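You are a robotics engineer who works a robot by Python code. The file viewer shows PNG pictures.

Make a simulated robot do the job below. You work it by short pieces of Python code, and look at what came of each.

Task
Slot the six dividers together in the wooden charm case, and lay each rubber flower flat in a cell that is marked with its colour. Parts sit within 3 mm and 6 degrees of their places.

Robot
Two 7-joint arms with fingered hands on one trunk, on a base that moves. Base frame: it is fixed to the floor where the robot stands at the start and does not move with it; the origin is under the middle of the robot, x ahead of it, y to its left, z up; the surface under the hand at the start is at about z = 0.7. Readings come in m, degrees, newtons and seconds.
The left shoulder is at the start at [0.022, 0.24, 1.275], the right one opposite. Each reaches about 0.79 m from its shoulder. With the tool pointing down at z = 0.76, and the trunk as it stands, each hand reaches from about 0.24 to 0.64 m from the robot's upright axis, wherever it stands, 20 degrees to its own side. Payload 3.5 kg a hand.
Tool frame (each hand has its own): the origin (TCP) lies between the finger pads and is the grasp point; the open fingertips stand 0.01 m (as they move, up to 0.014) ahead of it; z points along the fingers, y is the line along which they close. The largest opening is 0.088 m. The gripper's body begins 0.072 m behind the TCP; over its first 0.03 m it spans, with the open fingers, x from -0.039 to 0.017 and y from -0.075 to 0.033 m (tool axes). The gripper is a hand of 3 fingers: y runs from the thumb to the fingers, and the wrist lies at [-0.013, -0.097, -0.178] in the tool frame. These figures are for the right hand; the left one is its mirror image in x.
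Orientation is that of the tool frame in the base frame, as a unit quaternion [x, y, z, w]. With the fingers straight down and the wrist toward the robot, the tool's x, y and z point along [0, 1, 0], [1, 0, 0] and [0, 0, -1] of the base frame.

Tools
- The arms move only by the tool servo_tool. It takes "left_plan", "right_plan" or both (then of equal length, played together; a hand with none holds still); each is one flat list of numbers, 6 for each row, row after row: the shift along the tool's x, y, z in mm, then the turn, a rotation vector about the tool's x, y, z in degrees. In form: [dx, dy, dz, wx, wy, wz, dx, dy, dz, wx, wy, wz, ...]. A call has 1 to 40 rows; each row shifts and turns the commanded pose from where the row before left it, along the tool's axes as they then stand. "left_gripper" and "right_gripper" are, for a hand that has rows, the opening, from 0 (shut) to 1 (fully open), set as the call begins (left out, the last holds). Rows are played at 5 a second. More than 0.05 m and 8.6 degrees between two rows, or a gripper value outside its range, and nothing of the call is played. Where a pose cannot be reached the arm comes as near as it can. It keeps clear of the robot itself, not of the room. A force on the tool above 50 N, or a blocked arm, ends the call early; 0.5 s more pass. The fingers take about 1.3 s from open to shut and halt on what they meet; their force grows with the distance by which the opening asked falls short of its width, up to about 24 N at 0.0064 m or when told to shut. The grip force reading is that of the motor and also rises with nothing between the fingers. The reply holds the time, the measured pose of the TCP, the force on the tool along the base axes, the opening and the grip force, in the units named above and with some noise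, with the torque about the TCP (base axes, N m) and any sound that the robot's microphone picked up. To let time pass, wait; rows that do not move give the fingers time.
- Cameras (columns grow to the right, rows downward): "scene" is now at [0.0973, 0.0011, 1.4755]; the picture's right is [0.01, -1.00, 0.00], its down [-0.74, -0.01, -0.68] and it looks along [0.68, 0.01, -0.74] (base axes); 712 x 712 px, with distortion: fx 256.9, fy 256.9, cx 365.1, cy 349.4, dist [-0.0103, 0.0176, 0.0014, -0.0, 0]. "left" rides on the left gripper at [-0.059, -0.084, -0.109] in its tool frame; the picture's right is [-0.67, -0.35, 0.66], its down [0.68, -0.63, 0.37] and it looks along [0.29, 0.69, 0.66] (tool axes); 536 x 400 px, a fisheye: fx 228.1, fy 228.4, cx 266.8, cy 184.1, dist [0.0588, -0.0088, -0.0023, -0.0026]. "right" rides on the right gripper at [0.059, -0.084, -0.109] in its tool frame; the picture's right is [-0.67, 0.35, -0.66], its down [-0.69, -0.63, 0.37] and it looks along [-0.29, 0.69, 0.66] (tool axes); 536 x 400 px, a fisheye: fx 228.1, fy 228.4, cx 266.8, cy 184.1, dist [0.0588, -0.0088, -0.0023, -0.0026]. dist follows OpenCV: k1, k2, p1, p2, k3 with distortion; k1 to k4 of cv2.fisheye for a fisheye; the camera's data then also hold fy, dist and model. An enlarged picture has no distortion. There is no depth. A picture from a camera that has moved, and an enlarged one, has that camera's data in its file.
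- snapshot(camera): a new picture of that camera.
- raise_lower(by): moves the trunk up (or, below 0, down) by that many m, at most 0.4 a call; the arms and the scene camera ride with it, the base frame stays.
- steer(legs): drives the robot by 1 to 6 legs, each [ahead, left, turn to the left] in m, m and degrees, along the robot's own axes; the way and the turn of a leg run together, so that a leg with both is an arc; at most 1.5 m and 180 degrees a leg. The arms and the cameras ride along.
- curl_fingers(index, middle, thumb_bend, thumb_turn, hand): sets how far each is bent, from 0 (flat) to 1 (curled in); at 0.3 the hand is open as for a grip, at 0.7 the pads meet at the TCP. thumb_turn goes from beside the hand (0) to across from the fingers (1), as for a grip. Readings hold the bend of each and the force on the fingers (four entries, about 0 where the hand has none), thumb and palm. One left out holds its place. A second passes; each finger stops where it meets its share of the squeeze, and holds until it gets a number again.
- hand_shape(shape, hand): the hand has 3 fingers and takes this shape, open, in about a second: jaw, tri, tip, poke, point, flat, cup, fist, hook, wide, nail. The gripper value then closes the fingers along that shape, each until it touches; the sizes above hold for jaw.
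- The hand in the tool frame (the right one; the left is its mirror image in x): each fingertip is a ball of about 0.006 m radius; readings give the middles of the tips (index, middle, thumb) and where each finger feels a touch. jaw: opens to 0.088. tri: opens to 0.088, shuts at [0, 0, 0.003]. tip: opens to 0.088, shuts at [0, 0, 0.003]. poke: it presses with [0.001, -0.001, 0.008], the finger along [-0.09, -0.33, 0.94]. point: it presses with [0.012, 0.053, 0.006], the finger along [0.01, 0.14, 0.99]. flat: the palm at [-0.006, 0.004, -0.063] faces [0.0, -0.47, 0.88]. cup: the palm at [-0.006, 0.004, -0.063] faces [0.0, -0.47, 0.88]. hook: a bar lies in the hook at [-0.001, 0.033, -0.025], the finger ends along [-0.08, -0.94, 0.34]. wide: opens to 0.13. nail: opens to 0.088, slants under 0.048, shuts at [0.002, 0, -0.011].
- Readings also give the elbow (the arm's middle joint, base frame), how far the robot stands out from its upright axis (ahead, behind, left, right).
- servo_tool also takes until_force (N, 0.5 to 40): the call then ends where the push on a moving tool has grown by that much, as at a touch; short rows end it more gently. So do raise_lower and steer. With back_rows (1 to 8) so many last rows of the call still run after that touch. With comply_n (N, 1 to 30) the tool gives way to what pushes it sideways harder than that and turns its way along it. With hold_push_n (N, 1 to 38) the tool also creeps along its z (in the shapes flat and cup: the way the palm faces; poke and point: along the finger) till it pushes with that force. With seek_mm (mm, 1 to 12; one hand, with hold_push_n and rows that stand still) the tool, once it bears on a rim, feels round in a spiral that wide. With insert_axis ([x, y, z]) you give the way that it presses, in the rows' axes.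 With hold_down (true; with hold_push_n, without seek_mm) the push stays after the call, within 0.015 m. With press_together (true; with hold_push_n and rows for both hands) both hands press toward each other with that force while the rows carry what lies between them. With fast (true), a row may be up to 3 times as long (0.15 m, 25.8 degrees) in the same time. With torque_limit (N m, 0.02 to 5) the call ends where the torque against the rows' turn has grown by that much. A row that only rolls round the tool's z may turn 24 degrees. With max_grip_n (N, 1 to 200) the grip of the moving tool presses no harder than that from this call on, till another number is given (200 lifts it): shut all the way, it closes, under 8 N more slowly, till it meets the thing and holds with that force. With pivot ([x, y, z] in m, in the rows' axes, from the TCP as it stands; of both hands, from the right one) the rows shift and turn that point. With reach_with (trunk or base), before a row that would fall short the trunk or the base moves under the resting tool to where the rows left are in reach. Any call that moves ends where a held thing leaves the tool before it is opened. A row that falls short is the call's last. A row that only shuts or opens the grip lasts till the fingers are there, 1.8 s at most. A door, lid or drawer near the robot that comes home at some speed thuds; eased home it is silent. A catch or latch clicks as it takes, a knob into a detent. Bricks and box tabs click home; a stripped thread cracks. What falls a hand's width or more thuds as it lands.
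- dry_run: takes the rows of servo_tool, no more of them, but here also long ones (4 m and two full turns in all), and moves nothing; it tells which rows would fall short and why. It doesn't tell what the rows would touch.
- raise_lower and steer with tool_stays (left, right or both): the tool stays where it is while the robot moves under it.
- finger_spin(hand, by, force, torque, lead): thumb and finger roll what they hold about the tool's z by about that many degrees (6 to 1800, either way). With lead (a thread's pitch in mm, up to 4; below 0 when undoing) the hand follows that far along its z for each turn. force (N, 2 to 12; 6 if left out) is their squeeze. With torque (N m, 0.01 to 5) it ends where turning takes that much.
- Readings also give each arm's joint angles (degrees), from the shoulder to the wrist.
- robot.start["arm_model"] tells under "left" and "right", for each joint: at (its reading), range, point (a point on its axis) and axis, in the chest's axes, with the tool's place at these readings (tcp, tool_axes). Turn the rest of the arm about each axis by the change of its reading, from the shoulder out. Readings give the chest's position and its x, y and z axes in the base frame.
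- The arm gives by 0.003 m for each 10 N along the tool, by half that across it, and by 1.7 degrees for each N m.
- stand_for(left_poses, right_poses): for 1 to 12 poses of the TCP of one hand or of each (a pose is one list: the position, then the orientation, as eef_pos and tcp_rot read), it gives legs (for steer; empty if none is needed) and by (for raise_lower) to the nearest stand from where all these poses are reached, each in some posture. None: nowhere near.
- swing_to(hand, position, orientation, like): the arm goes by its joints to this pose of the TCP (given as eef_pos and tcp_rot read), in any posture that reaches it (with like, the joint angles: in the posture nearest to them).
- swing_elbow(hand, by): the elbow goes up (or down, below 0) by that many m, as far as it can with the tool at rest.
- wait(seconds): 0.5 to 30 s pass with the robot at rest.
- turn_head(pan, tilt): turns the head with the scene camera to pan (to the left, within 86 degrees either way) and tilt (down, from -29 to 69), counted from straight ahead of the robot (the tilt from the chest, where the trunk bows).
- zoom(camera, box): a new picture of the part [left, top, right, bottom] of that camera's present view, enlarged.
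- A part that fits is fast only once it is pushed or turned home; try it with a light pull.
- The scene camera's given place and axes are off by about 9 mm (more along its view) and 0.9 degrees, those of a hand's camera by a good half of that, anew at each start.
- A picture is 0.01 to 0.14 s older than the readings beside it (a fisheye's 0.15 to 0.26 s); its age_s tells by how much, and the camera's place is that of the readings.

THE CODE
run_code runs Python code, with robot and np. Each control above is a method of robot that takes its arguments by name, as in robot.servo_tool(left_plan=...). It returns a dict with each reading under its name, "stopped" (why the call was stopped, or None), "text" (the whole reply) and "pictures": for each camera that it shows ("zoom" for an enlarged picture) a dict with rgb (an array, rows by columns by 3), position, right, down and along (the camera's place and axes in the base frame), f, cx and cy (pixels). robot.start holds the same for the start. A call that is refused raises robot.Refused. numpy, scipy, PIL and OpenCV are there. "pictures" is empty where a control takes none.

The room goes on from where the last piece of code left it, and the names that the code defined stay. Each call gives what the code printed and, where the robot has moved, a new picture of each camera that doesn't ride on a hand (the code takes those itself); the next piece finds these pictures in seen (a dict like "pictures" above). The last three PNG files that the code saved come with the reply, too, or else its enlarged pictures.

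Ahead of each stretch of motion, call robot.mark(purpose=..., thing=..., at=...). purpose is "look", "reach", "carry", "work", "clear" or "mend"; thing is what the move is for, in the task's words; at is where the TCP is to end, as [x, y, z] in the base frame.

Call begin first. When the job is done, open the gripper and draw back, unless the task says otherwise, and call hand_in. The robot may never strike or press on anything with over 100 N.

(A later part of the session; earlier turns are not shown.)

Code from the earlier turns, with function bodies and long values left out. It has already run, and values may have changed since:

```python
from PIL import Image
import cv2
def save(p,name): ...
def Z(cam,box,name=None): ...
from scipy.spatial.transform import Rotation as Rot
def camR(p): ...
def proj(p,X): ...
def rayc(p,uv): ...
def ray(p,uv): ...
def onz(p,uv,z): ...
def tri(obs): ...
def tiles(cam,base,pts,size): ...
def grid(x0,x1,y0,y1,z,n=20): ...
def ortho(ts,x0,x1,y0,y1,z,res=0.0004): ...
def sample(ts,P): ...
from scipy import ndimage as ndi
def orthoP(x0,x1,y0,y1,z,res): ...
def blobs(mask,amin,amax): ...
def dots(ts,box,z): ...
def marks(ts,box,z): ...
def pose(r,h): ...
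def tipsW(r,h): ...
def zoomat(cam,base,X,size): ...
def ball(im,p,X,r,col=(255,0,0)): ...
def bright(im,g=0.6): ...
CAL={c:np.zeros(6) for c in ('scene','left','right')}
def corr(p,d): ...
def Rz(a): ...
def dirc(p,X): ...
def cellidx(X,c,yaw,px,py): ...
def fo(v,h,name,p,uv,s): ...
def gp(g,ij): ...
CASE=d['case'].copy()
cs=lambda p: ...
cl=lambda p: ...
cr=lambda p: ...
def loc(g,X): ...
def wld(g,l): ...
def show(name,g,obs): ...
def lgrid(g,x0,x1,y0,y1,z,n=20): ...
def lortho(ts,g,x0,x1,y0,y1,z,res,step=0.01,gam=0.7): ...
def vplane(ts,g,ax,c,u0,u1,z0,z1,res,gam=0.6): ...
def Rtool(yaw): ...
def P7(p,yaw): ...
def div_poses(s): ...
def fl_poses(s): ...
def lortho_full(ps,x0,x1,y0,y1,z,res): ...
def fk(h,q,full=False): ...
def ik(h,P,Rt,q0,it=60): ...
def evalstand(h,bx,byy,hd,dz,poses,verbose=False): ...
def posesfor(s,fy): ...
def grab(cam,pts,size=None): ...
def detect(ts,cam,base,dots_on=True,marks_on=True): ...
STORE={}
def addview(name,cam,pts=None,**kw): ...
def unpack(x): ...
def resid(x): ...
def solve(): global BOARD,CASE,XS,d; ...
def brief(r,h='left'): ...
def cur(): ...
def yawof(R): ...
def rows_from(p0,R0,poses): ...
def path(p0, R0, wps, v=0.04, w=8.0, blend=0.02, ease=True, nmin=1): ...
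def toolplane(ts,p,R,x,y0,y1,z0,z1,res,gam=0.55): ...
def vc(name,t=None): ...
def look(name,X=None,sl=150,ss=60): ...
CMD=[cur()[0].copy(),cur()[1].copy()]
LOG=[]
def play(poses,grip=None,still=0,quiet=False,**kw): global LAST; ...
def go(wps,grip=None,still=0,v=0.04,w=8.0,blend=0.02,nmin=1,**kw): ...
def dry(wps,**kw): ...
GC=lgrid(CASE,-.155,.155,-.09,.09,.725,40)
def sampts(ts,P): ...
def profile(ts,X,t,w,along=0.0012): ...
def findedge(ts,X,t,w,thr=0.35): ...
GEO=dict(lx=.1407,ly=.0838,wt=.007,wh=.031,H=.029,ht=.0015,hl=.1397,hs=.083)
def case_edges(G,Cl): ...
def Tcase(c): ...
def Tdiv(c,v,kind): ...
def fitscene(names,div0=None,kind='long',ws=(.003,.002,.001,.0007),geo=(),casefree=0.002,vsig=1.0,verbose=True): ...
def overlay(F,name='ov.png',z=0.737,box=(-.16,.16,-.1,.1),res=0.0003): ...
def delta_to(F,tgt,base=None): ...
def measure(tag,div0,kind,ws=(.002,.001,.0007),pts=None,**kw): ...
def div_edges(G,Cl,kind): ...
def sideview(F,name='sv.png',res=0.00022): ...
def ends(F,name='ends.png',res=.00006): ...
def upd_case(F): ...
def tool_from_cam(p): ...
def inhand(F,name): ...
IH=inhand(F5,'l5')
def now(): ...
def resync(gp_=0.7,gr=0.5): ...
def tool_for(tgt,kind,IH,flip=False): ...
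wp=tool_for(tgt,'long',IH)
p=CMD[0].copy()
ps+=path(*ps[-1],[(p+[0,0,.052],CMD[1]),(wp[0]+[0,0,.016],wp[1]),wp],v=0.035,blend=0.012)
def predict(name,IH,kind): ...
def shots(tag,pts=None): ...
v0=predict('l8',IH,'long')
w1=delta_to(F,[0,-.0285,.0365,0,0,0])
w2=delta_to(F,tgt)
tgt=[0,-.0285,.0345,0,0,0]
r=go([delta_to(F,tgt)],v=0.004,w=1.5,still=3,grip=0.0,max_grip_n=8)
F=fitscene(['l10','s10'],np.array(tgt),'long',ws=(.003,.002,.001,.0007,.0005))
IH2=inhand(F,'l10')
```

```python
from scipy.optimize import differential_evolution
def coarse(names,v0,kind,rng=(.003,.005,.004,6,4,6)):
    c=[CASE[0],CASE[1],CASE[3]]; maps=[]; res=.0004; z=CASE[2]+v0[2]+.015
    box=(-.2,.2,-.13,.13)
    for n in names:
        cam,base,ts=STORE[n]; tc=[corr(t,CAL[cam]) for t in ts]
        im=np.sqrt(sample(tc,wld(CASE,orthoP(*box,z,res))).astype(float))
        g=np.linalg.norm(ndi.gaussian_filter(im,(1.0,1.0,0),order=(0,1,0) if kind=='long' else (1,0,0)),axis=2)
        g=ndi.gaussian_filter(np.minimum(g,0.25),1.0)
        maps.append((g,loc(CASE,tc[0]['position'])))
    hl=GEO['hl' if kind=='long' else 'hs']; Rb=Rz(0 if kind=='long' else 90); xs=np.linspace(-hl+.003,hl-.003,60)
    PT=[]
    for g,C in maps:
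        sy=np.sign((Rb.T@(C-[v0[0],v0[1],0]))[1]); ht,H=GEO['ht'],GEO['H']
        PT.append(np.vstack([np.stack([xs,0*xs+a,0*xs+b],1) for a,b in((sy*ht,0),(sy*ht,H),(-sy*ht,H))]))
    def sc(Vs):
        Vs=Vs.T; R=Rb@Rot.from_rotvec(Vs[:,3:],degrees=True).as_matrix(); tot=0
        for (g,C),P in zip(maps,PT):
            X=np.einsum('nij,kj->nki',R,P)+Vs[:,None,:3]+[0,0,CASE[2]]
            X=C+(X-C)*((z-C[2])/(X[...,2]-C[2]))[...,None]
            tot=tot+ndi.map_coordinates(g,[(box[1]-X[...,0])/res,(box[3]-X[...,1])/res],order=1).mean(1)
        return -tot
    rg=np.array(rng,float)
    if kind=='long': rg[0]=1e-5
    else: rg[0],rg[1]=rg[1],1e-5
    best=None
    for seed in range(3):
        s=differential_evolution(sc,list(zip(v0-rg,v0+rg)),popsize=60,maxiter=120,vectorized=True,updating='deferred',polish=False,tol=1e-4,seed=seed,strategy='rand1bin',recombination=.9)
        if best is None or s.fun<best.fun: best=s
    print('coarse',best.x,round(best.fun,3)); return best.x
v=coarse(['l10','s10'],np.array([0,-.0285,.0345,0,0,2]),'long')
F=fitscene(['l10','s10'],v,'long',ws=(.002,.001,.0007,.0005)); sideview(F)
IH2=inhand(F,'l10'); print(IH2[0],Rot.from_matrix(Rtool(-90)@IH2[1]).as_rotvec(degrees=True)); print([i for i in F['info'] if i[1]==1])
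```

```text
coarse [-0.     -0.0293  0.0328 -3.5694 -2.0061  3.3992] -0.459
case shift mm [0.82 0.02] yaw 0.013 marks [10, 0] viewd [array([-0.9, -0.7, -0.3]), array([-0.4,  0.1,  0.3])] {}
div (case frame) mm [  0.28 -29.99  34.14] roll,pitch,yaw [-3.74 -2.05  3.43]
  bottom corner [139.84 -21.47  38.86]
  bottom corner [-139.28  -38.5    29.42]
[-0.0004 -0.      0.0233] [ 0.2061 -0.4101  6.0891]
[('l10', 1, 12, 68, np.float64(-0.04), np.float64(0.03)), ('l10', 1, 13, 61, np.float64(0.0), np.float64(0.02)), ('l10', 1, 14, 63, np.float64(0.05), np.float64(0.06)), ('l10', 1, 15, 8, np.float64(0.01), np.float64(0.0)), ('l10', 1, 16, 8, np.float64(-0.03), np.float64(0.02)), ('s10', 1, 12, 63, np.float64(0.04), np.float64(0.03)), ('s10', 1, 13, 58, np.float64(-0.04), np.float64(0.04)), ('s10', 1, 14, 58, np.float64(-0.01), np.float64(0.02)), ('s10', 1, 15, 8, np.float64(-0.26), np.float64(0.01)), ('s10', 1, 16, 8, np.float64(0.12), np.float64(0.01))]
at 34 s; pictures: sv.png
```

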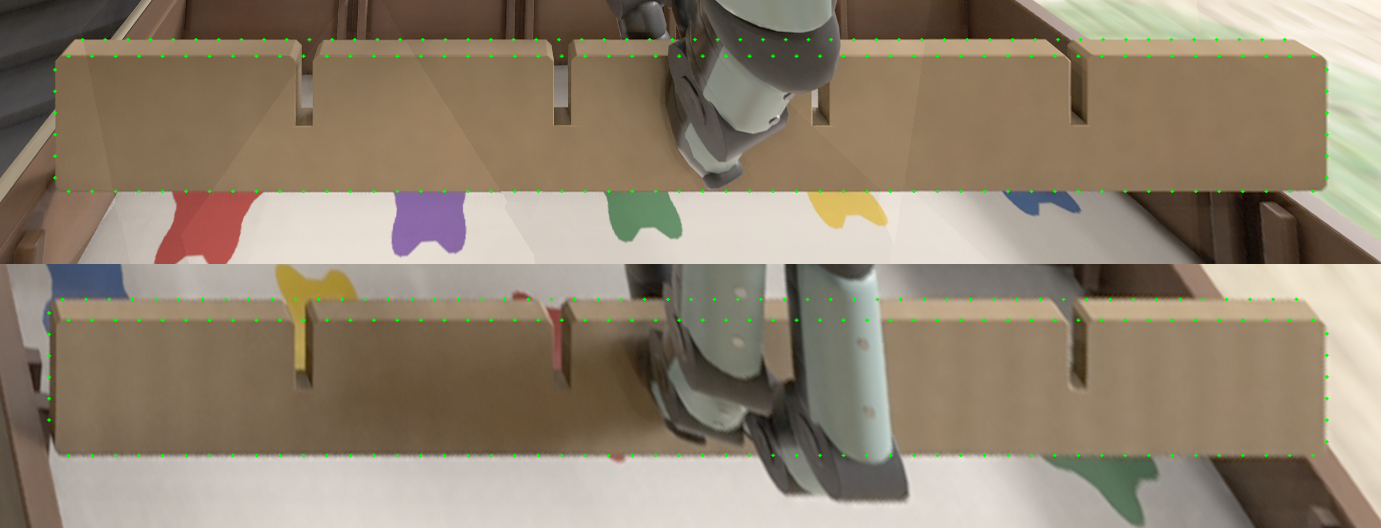

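```python
upd_case(F)
tgt=[0,-.0285,.0345,0,0,0]
w1=delta_to(F,[0,-.0295,.036,-2.5,-0.6,2.8]); w2=delta_to(F,tgt)
r=go([w1,w2],v=0.004,w=2,blend=.001,still=2); print(r['left_touch'],r['left_fingertips'])
def meas(tag,v0,kind,co=True,pts=None):
    shots(tag,pts); v=np.array(v0,float); nm=['l'+tag,'s'+tag]
    if co: v=coarse(nm,v,kind)
    F=fitscene(nm,v,kind,ws=(.002,.001,.0007,.0005)); sideview(F)
    ih=inhand(F,'l'+tag); F['ih']=ih
    print('in hand',ih[0],Rot.from_matrix(Rtool(-90)@ih[1]).as_rotvec(degrees=True),'edge res',[(i[3],float(i[4])) for i in F['info'] if i[1]==1])
    return F
F=meas('11',tgt,'long')
```

```text
t 34.9 stopped None pos [0.5594 0.2591 0.7645] yaw -105.17 tilt [-0.27  0.61] F [0.5, 0.2, -0.7] T [-0.02, 0.0, 0.0] w 0.0 g 8.2 ff [4.4, 3.8, 0.1, 0.1, 8.1, 0.0]
   err mm [0.1 0.6 0.1] rot [0.09 0.07 0.19]
[[-0.0058, 0.0024, 0.0027], [0.0091, -0.0005, 0.0028], [-0.0005, -0.0015, 0.0033]] [[-0.0047, 0.0046, 0.0027], [0.0105, 0.0036, 0.0042], [0.0008, -0.0061, 0.0034]]
coarse [ 0.     -0.0281  0.0346 -0.1986 -1.0915  2.3275] -0.457
case shift mm [-0.02 -0.52] yaw -0.002 marks [10, 0] viewd [array([ 0.1, -0.1,  0. ]), array([-0. , -0. ,  0.3])] {}
div (case frame) mm [  1.19 -27.77  34.45] roll,pitch,yaw [-0.24 -1.19  2.33]
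  bottom corner [140.95 -22.07  37.33]
  bottom corner [-138.56  -33.47   31.57]
in hand [ 0.0001 -0.0007  0.0247] [ 0.1219 -1.8137  8.1116] edge res [(68, -0.0), (59, 0.03), (61, -0.03), (8, 0.04), (8, -0.02), (63, -0.02), (61, -0.01), (61, 0.02), (8, 0.01), (8, 0.01)]
at 35 s; pictures: scene, sv.png
```

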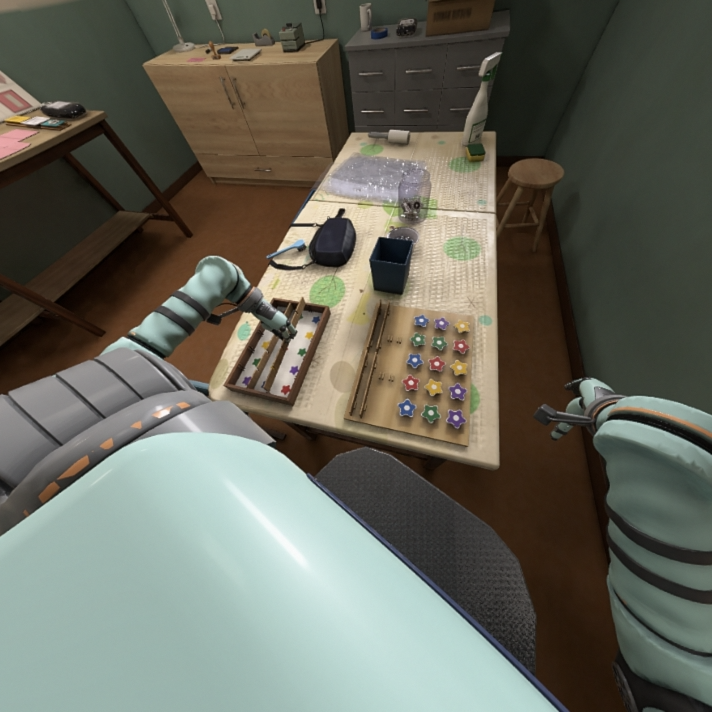

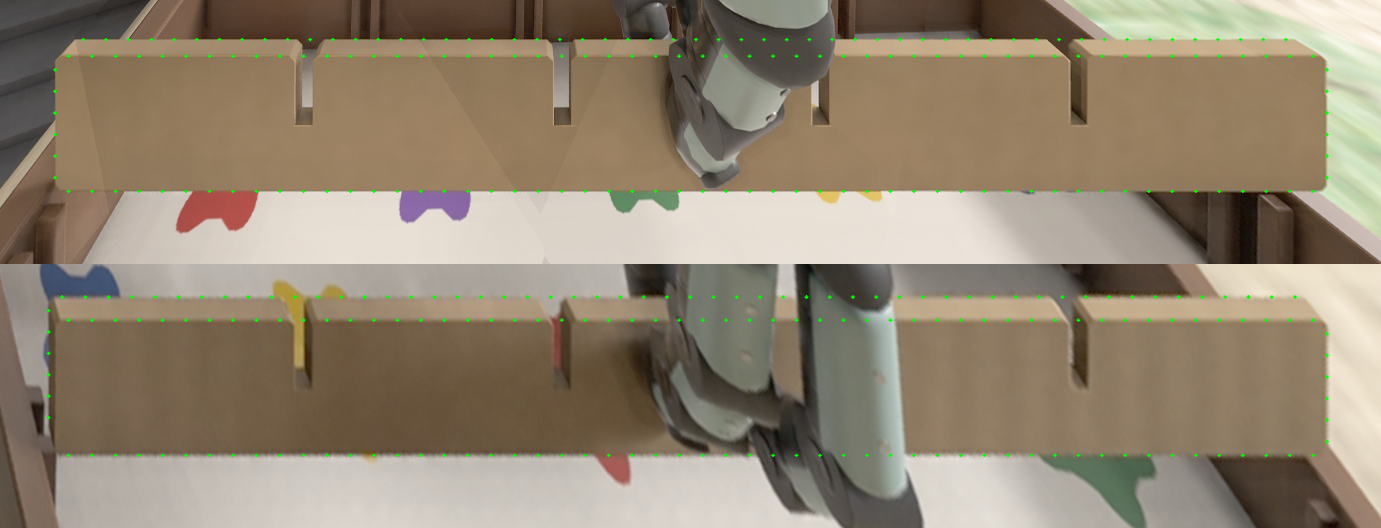

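```python
upd_case(F)
r=go([delta_to(F,tgt)],v=0.004,w=2,still=4); print(r['left_touch'],r['left_fingertips'],r['left_bend'])
F=meas('12',tgt,'long')
```

```text
t 36.4 stopped None pos [0.5595 0.2586 0.7658] yaw -107.83 tilt [0.27 1.7 ] F [-0.1, 0.2, -0.9] T [0.0, 0.01, -0.01] w 0.0 g 8.2 ff [4.4, 3.5, 0.1, 0.0, 7.8, 0.0]
   err mm [1.  0.8 1.3] rot [ 0.14  0.02 -0.15]
[[-0.0063, 0.0007, 0.003], [0.0092, -0.0005, 0.0036], [-0.0003, -0.0016, 0.0026]] [[-0.0047, 0.0046, 0.0027], [0.0094, 0.004, 0.0028], [0.0008, -0.0061, 0.0034]] [0.7, 0.71, 0.7, 1.0]
coarse [ 0.     -0.0278  0.0336  0.0797  0.4791 -2.2924] -0.458
case shift mm [-0.16  0.43] yaw -0.004 marks [10, 0] viewd [array([-0.8, -0.6, -0.2]), array([-0.4, -0.1,  0.2])] {}
div (case frame) mm [  0.01 -28.74  34.61] roll,pitch,yaw [ 0.02  0.45 -2.24]
  bottom corner [139.8  -34.21  33.52]
  bottom corner [-139.78  -23.28   35.71]
in hand [-0.      0.0001  0.0239] [ 0.223  -1.1827  6.1416] edge res [(68, 0.01), (62, 0.03), (62, -0.06), (8, 0.02), (8, -0.0), (65, -0.04), (57, -0.0), (59, 0.02), (8, 0.02), (8, 0.01)]
at 36 s; pictures: scene, sv.png
```

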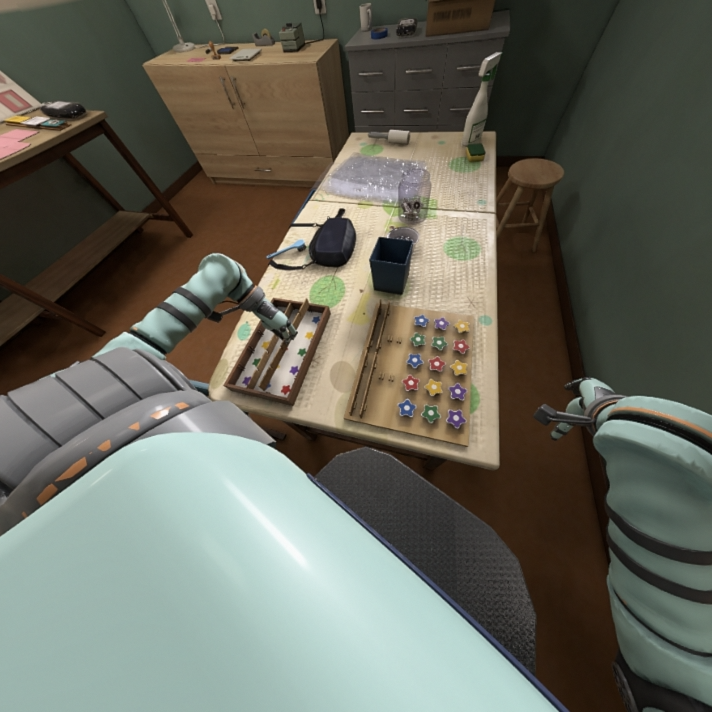

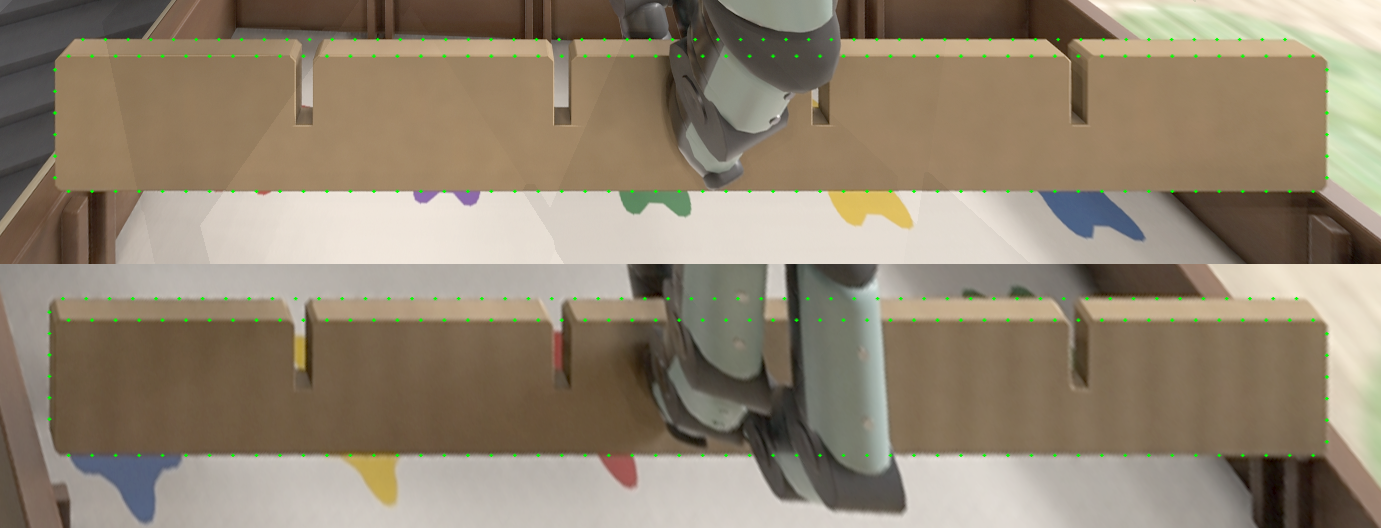

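```python
upd_case(F)
def endshot():
    b=robot.snapshot(camera='left')['pictures']['left']; cb=corr(b,CAL['left'])
    p,R=tool_from_cam(b); X=p+R@(F['ih'][0]+F['ih'][1]@[-.135,0,.015])
    return Z('left',[385,45,455,115])['rgb']
ims=[endshot()]
for i in range(5):
    r=robot.wait(seconds=0.5); LAST=r; print(r['time'],r['left_fingertips'],r['left_finger forces'],r['left_eef_pos']); ims.append(endshot())
ims=[im.copy() for im in ims]
for im in ims:
    for k in range(0,536,67): cv2.line(im,(k,0),(k,535),(255,0,0),1); cv2.line(im,(0,k),(535,k),(255,0,0),1)
Image.fromarray(np.vstack([np.hstack(ims[:3]),np.hstack(ims[3:])])).save('o1.png')
```

```text
36.9 [[-0.0047, 0.0046, 0.0027], [0.0094, 0.004, 0.0028], [0.0008, -0.0061, 0.0034]] [4.4, 3.3, 0.0, 0.0, 7.8, 0.0] [0.5595, 0.2586, 0.7658]
37.4 [[-0.0047, 0.0046, 0.0027], [0.0094, 0.004, 0.0028], [0.0008, -0.0061, 0.0034]] [4.4, 3.4, 0.2, 0.0, 7.8, 0.0] [0.5595, 0.2586, 0.7658]
37.9 [[-0.0047, 0.0046, 0.0027], [0.0094, 0.004, 0.0028], [0.0008, -0.0061, 0.0034]] [4.5, 3.3, 0.0, 0.0, 7.8, 0.0] [0.5595, 0.2586, 0.7658]
38.5 [[-0.0047, 0.0046, 0.0027], [0.0094, 0.004, 0.0028], [0.0008, -0.0061, 0.0034]] [4.4, 3.4, 0.0, 0.0, 7.8, 0.0] [0.5595, 0.2586, 0.7658]
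39.0 [[-0.0047, 0.0046, 0.0027], [0.0094, 0.004, 0.0028], [0.0008, -0.0061, 0.0034]] [4.4, 3.4, 0.1, 0.1, 7.8, 0.1] [0.5595, 0.2586, 0.7658]
at 39 s; pictures: scene, o1.png
```

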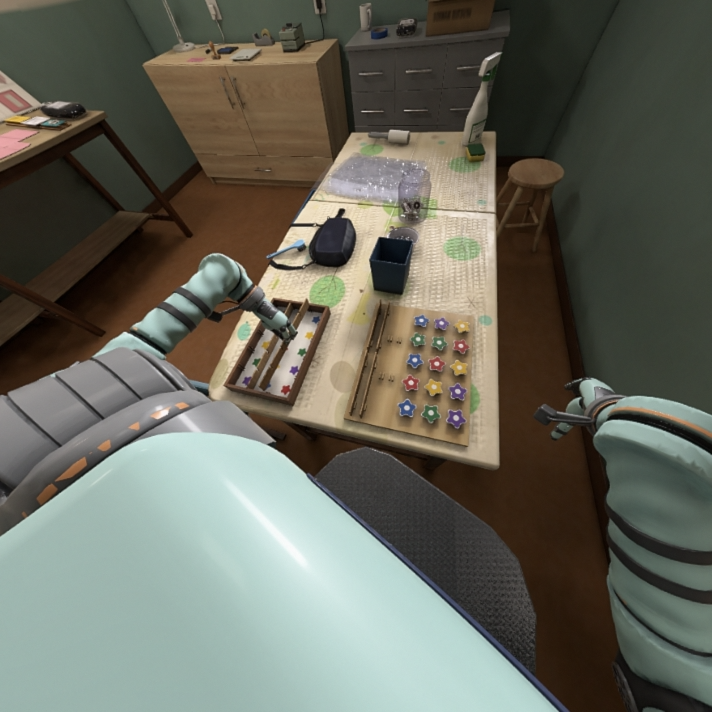

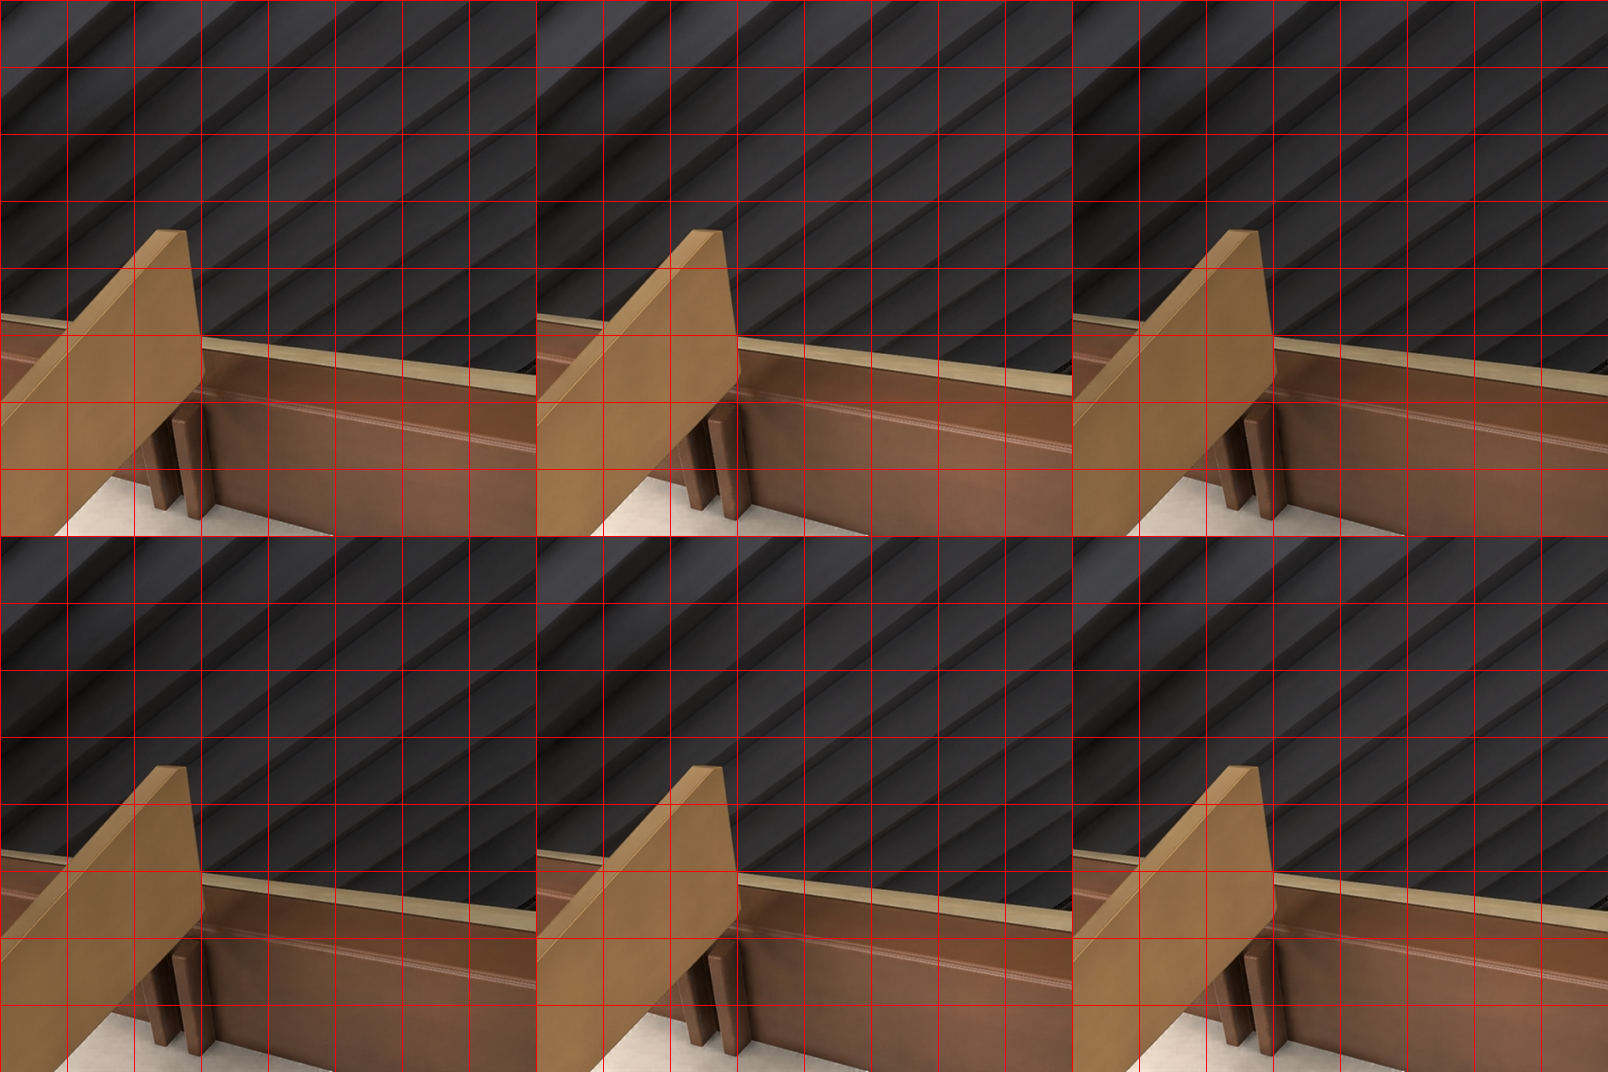

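```python
tgt=[0,-.0285,.0335,0,0,0]
r=go([delta_to(F,tgt)],v=0.004,w=1.2,still=2); print(r['left_touch'],r['left_fingertips'],r['left_bend'])
F=meas('13',tgt,'long')
```

```text
t 40.1 stopped None pos [0.5582 0.2584 0.7642] yaw -105.74 tilt [0.27 1.12] F [-0.1, 0.1, -1.0] T [-0.02, 0.0, -0.02] w 0.0 g 8.6 ff [4.4, 3.4, 0.0, 0.0, 7.8, 0.1]
   err mm [-0.1  0.3  0.8] rot [ 0.29 -0.13 -0.29]
[[-0.0061, 0.0012, 0.0037], [0.0085, 0.0003, 0.0021], [-0.0001, -0.0018, 0.0031]] [[-0.0047, 0.0046, 0.0027], [0.0094, 0.004, 0.0028], [0.0008, -0.0061, 0.0034]] [0.7, 0.71, 0.7, 1.0]
coarse [-0.     -0.0295  0.0329  0.1796  0.0947 -0.3195] -0.46
case shift mm [ 0.41 -0.21] yaw -0.037 marks [10, 0] viewd [array([-0.2, -0.6,  0.1]), array([-0.4, -0.2,  0.4])] {}
div (case frame) mm [ -0.76 -29.77  33.45] roll,pitch,yaw [ 0.04  0.31 -0.12]
  bottom corner [139.14 -30.08  32.7 ]
  bottom corner [-140.65  -29.47   34.21]
in hand [-0.001   0.0001  0.0245] [ 0.0851 -0.776   6.0925] edge res [(68, 0.02), (61, 0.01), (61, -0.04), (8, 0.16), (8, -0.05), (63, -0.05), (61, 0.01), (60, 0.03), (8, 0.04), (8, -0.0)]
at 40 s; pictures: scene, sv.png
```

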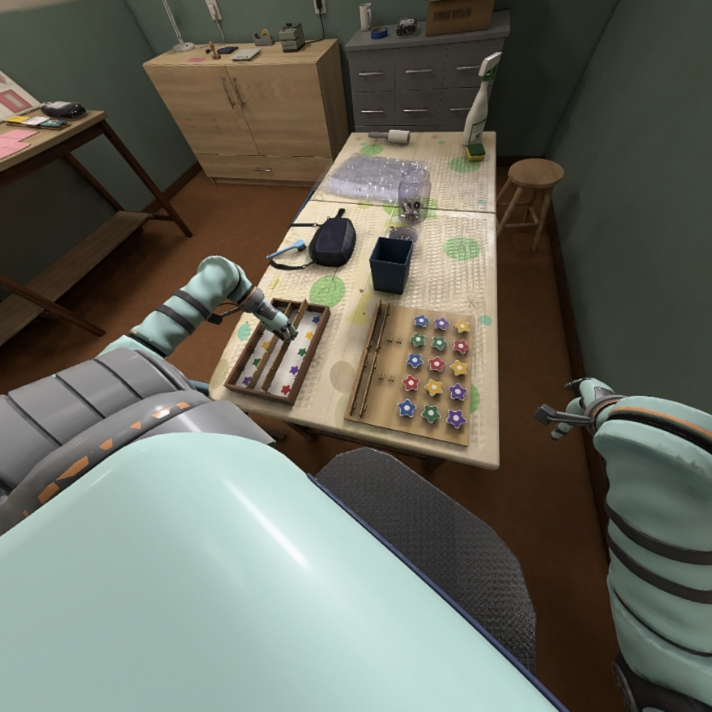

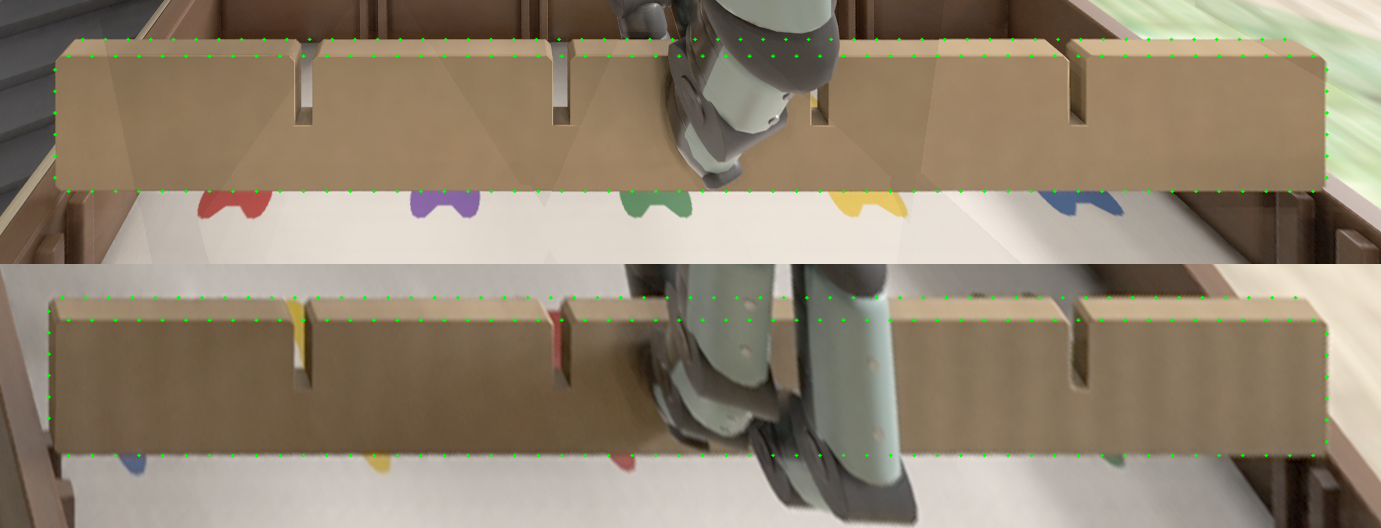

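```python
upd_case(F)
tgt=[0,-.0285,.0300,0,0.15,0]
w1=delta_to(F,[0,-.0285,.0325,0,0.15,0])
r=go([w1,delta_to(F,tgt)],v=0.0025,w=1.2,blend=.0005,still=2); print(r['left_fingertips'])
F=meas('14',tgt,'long',co=False)
```

```text
t 41.1 stopped None pos [0.5603 0.2607 0.7601] yaw -105.74 tilt [0.27 1.12] F [0.2, 0.0, -0.4] T [0.01, -0.02, -0.02] w 0.0 g 8.1 ff [4.4, 3.3, 0.0, 0.0, 7.9, 0.1]
   err mm [1.1 1.5 0.2] rot [ 0.36  0.02 -0.42]
[[-0.0047, 0.0046, 0.0027], [0.0094, 0.004, 0.0028], [0.0008, -0.0061, 0.0034]]
case shift mm [-0.58  0.26] yaw -0.026 marks [10, 0] viewd [array([-0.5, -0.4, -0. ]), array([-0.4,  0. ,  0.4])] {}
div (case frame) mm [ -0.22 -27.92  31.02] roll,pitch,yaw [0.35 0.51 0.24]
  bottom corner [139.67 -27.34  29.78]
  bottom corner [-140.11  -28.5    32.25]
in hand [-0.0002  0.0006  0.0232] [ 0.4276 -0.6879  6.5113] edge res [(21, -0.07), (43, 0.08), (40, -0.06), (8, -0.01), (1, -0.07), (63, -0.01), (62, 0.01), (60, -0.0), (8, 0.2), (8, -0.16)]
at 41 s; pictures: scene, sv.png
```

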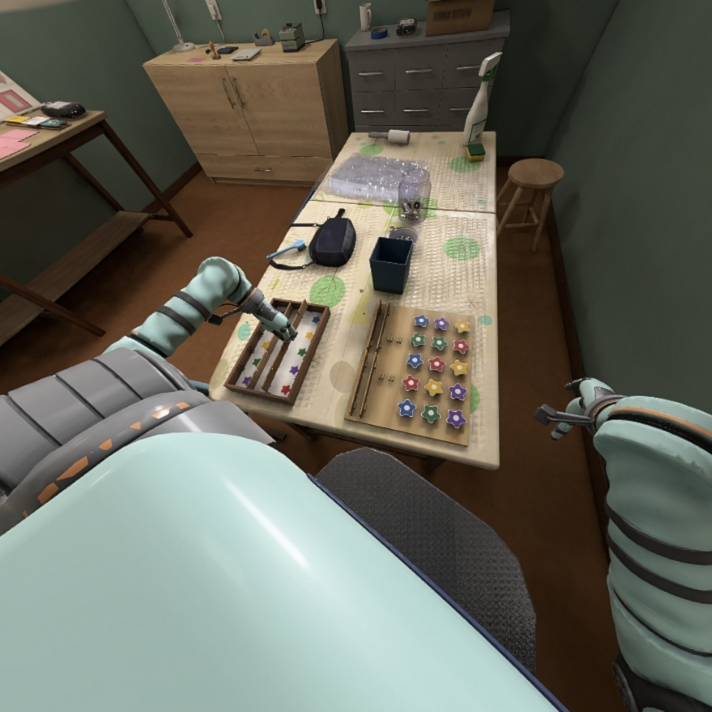

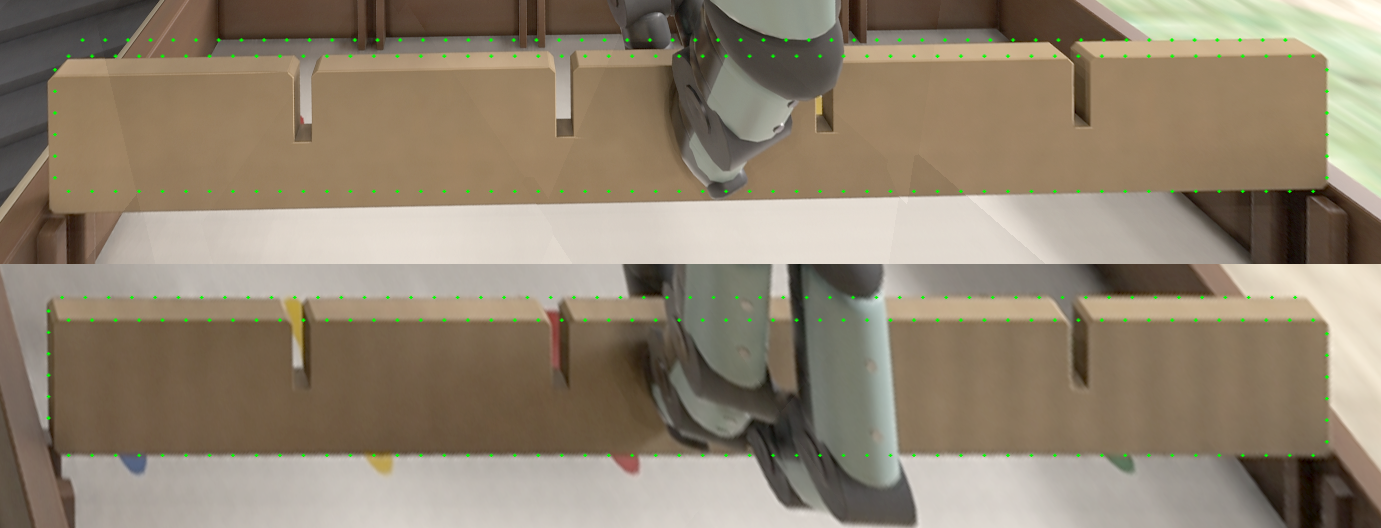

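```python
def refit(tag,v,kind):
    nm=['l'+tag,'s'+tag]; v=coarse(nm,np.array(v,float),kind)
    F=fitscene(nm,v,kind,ws=(.002,.001,.0007,.0005)); sideview(F)
    ih=inhand(F,'l'+tag); F['ih']=ih
    print('in hand',ih[0],Rot.from_matrix(Rtool(-90)@ih[1]).as_rotvec(degrees=True),'edge res',[(i[3],float(i[4])) for i in F['info'] if i[1]==1])
    return F
F=refit('14',tgt,'long')
```

```text
coarse [ 0.     -0.0268  0.0291  0.1452 -0.0543 -0.145 ] -0.462
case shift mm [-0.44  0.2 ] yaw 0.003 marks [10, 0] viewd [array([-0.7, -0.4,  0.1]), array([-0.5,  0. ,  0.1])] {}
div (case frame) mm [  0.27 -27.26  29.87] roll,pitch,yaw [ 0.18 -0.06 -0.12]
  bottom corner [140.17 -27.55  30.01]
  bottom corner [-139.63  -26.96   29.74]
in hand [ 0.0004 -0.0001  0.0243] [ 0.2909 -1.2571  6.1828] edge res [(68, 0.01), (62, 0.02), (60, -0.02), (8, -0.03), (8, 0.05), (62, -0.02), (64, 0.01), (60, 0.01), (8, -0.01), (8, 0.04)]
at 41 s; pictures: sv.png
```

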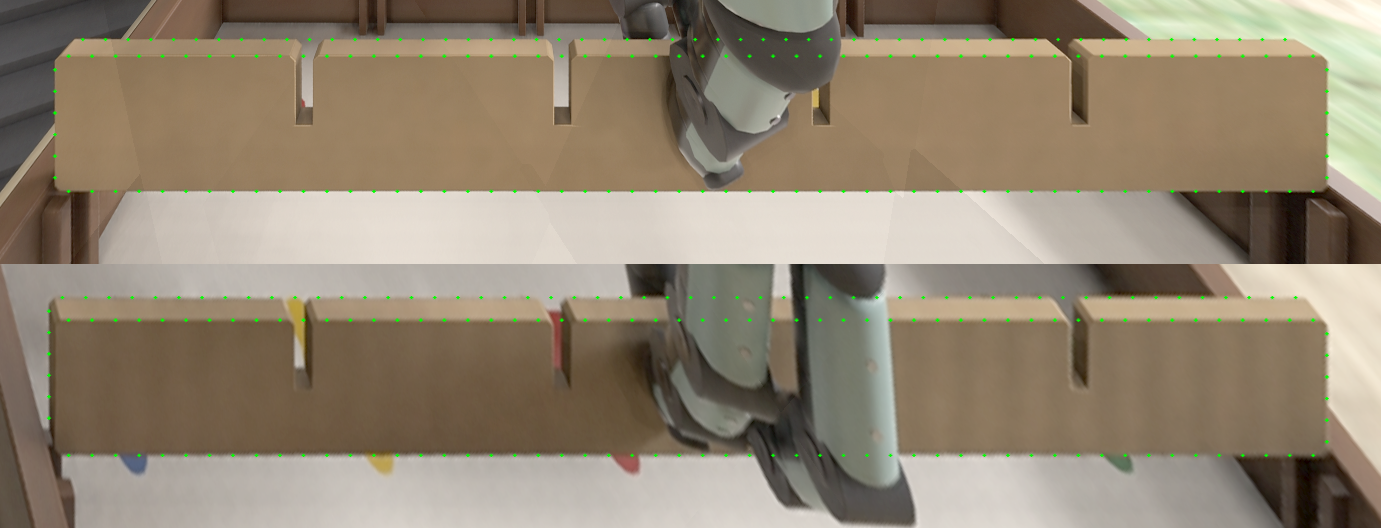

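```python
upd_case(F)
sh=Rz(CASE[3])@np.array([-.0001,-.0010,0])
p=CMD[0]+sh; R=CMD[1]
def keepcmd(r,ps):
    if r['stopped']: CMD[1]=ps[-1][1]; CMD[0]=np.r_[ps[-1][0][:2],cur()[0][2]]
ps=[(p,R),(p+[0,0,-.001],R),(p+[0,0,-.003],R),(p+[0,0,-.0055],R),(p+[0,0,-.008],R)]
r=play(ps,still=2,until_force=2.5); keepcmd(r,ps); print(r['left_fingertips'])
F=meas('15',[0,-.0285,.024,0,0,0],'long'); ends(F)
```

```text
t 42.7 stopped None pos [0.5597 0.2585 0.7521] yaw -105.74 tilt [0.27 1.12] F [-0.5, 0.0, 0.1] T [0.03, 0.01, 0.03] w 0.0 g 8.7 ff [4.7, 3.6, 0.0, 0.1, 8.1, 0.1]
   err mm [0.7 0.2 0.2] rot [ 0.36  0.02 -0.42]
[[-0.0047, 0.0046, 0.0027], [0.0086, 0.0051, 0.0038], [0.0007, -0.0068, 0.0029]]
coarse [ 0.     -0.0272  0.0217  2.4066  3.9996 -4.3876] -0.462
case shift mm [-0.09 -0.11] yaw 0.043 marks [10, 0] viewd [array([-0.5, -0.5, -0.2]), array([-0.3, -0.1,  0.2])] {}
div (case frame) mm [ -0.83 -27.42  22.24] roll,pitch,yaw [ 2.35  3.97 -4.42]
  bottom corner [138.32 -37.99  12.34]
  bottom corner [-139.97  -16.85   32.15]
in hand [-0.0012 -0.0011  0.0243] [2.3541 2.9495 1.824 ] edge res [(68, 0.01), (61, 0.03), (62, -0.05), (8, 0.03), (8, 0.01), (67, -0.04), (59, -0.0), (60, 0.03), (7, 0.24), (8, -0.02)]
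at 43 s; pictures: scene, sv.png, ends.png
```

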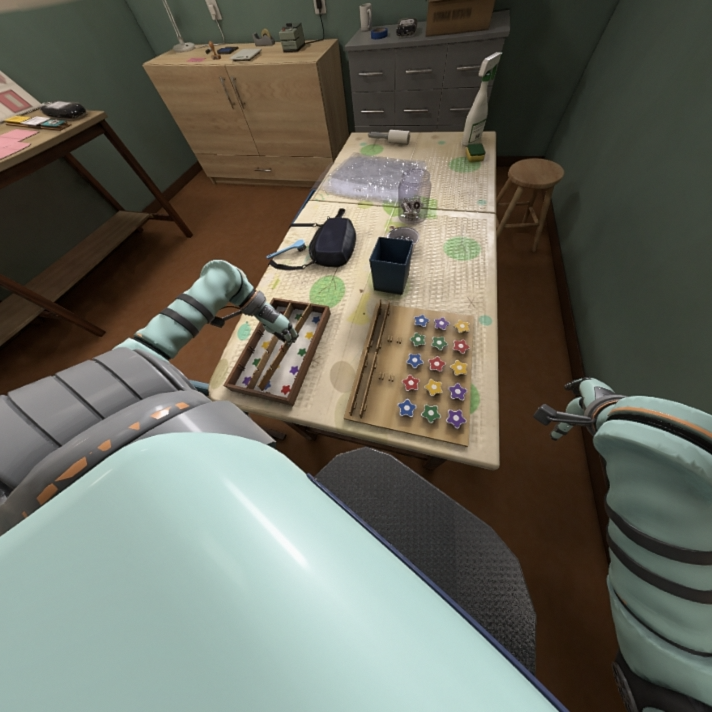

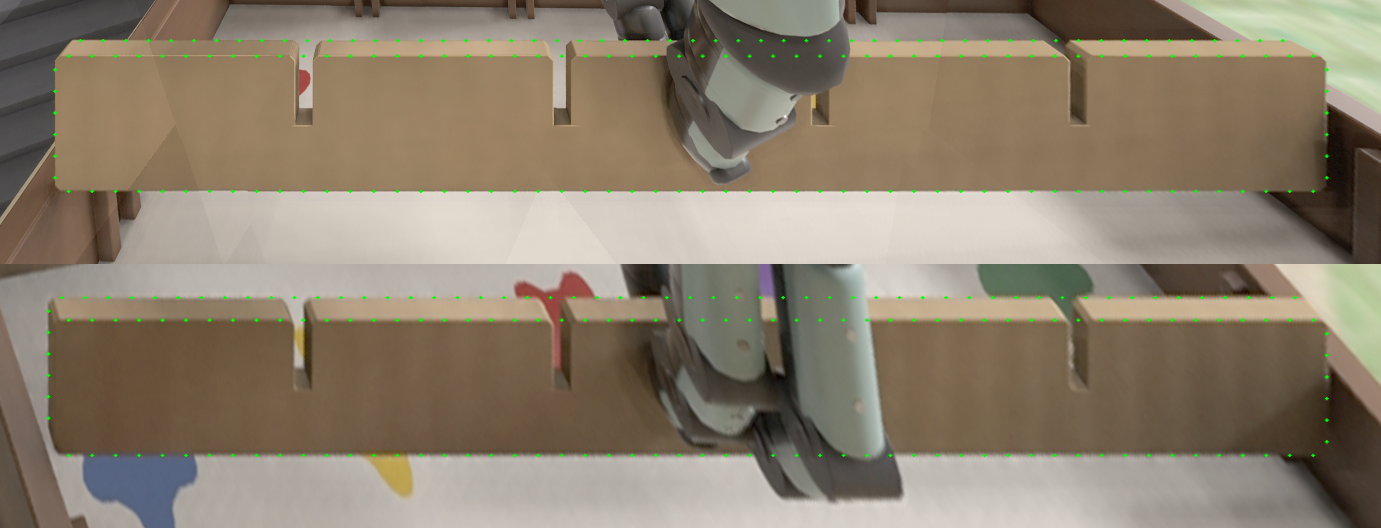

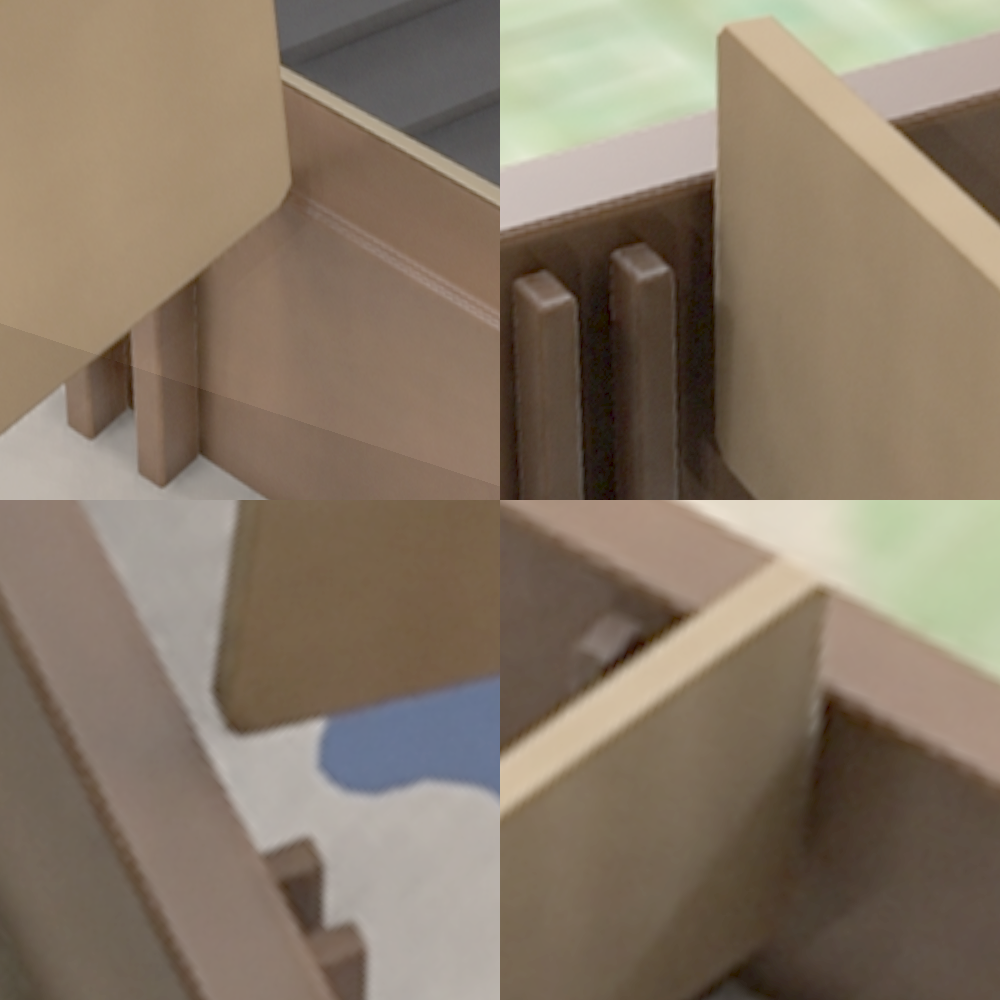

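```python
robot.mark(purpose='mend',thing='second long divider',at=list(map(float,CMD[0]-[0,0,.022])))
w1=delta_to(F,[-.0008,-.0274,.034,2.35,2.0,-4.4]); w2=delta_to(F,[0,-.0285,.048,0,0,0]); w3=delta_to(F,[0,-.0285,.042,0,0,0])
ps=path(*CMD,[w1,w2],v=.006,w=2,blend=.002,ease=False)+path(*w2,[w3],v=.002,ease=False)
r=play(ps,still=3,grip=0.0,max_grip_n=200); print(r['left_fingertips'])
F=meas('16',[0,-.0285,.042,2,0,0],'long')
```

```text
t 45.3 stopped None pos [0.5575 0.2601 0.772 ] yaw -101.19 tilt [-2.75 -2.26] F [-0.2, 0.1, -0.7] T [0.0, -0.01, 0.0] w 0.0 g 23.9 ff [13.6, 9.6, 0.1, 0.0, 23.2, 0.1]
   err mm [-0.6  1.8  0.3] rot [ 0.27  0.29 -0.2 ]
[[-0.0051, 0.0039, 0.0021], [0.009, 0.004, 0.003], [0.0007, -0.0063, 0.0022]]
coarse [ 0.     -0.0286  0.0422 -0.5595 -1.9375  1.5708] -0.458
case shift mm [-0.09 -0.17] yaw -0.008 marks [10, 0] viewd [array([-0.2, -0.1,  0.2]), array([-0.3,  0. ,  0.1])] {}
div (case frame) mm [ -0.1  -28.59  42.35] roll,pitch,yaw [-0.6  -1.9   1.62]
  bottom corner [139.67 -24.61  46.97]
  bottom corner [-139.87  -32.58   37.72]
in hand [-0.0006 -0.0011  0.0243] [1.7254 0.8992 3.3868] edge res [(68, -0.01), (58, 0.02), (61, -0.03), (8, 0.03), (8, -0.06), (63, -0.02), (61, -0.0), (58, 0.01), (8, -0.01), (8, -0.01)]
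at 45 s; pictures: scene, sv.png
```

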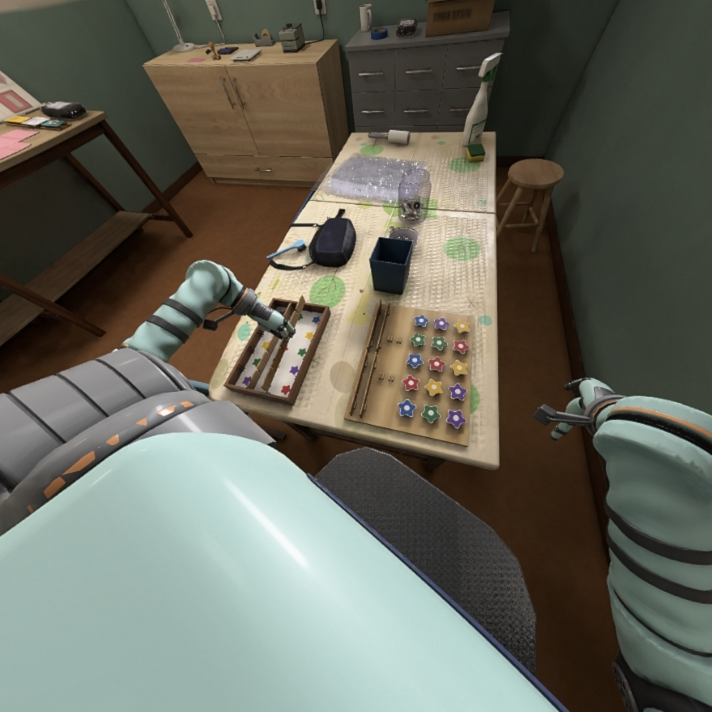

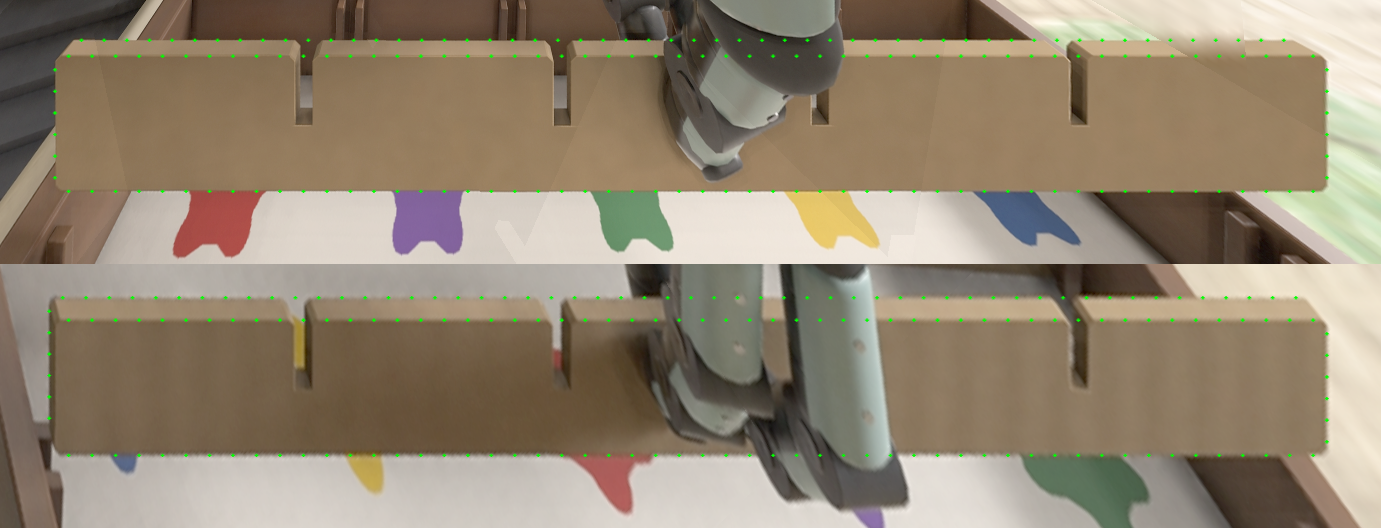

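```python
def align(F,tgt,zturn,still=2,until=None):
    upd_case(F); t1=list(tgt); t1[2]=zturn
    w1=delta_to(F,t1); w2=delta_to(F,tgt)
    ps=path(*CMD,[w1],v=.004,w=2,ease=False)+path(*w1,[w2],v=.003,ease=False)
    kw={} if until is None else dict(until_force=until)
    r=play(ps,still=still,**kw); keepcmd(r,ps); print(r['left_fingertips']); return r
robot.mark(purpose='carry',thing='second long divider',at=list(map(float,CMD[0]-[0,0,.042])))
tgt=[0,-.0285,.0355,0,0,0]
r=align(F,tgt,.041); F=meas('17',tgt,'long')
```

```text
t 46.6 stopped None pos [0.559  0.2595 0.7644] yaw -102.54 tilt [-2.15 -0.69] F [0.2, 0.1, -1.1] T [0.01, -0.02, -0.05] w 0.0 g 24.1 ff [14.5, 9.5, 0.1, 0.0, 24.0, 0.0]
   err mm [ 0.   1.5 -0.5] rot [0.01 0.03 0.02]
[[-0.0051, 0.0039, 0.0021], [0.009, 0.004, 0.003], [0.0003, -0.0048, 0.0025]]
coarse [ 0.     -0.0283  0.0349  0.5457  0.4608 -1.1479] -0.461
case shift mm [0.04 0.25] yaw 0.063 marks [10, 0] viewd [array([-0.2, -0.2,  0.4]), array([-0.5,  0. ,  0.2])] {}
div (case frame) mm [  0.06 -28.69  35.42] roll,pitch,yaw [ 0.35  0.47 -1.12]
  bottom corner [139.93 -31.43  34.26]
  bottom corner [-139.81  -25.95   36.58]
in hand [-0.0012 -0.0005  0.0244] [2.2994 1.6118 1.9313] edge res [(68, 0.03), (63, 0.01), (60, -0.05), (8, 0.01), (8, 0.07), (65, -0.04), (59, 0.0), (60, 0.02), (8, 0.06), (8, 0.03)]
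at 47 s; pictures: scene, sv.png
```

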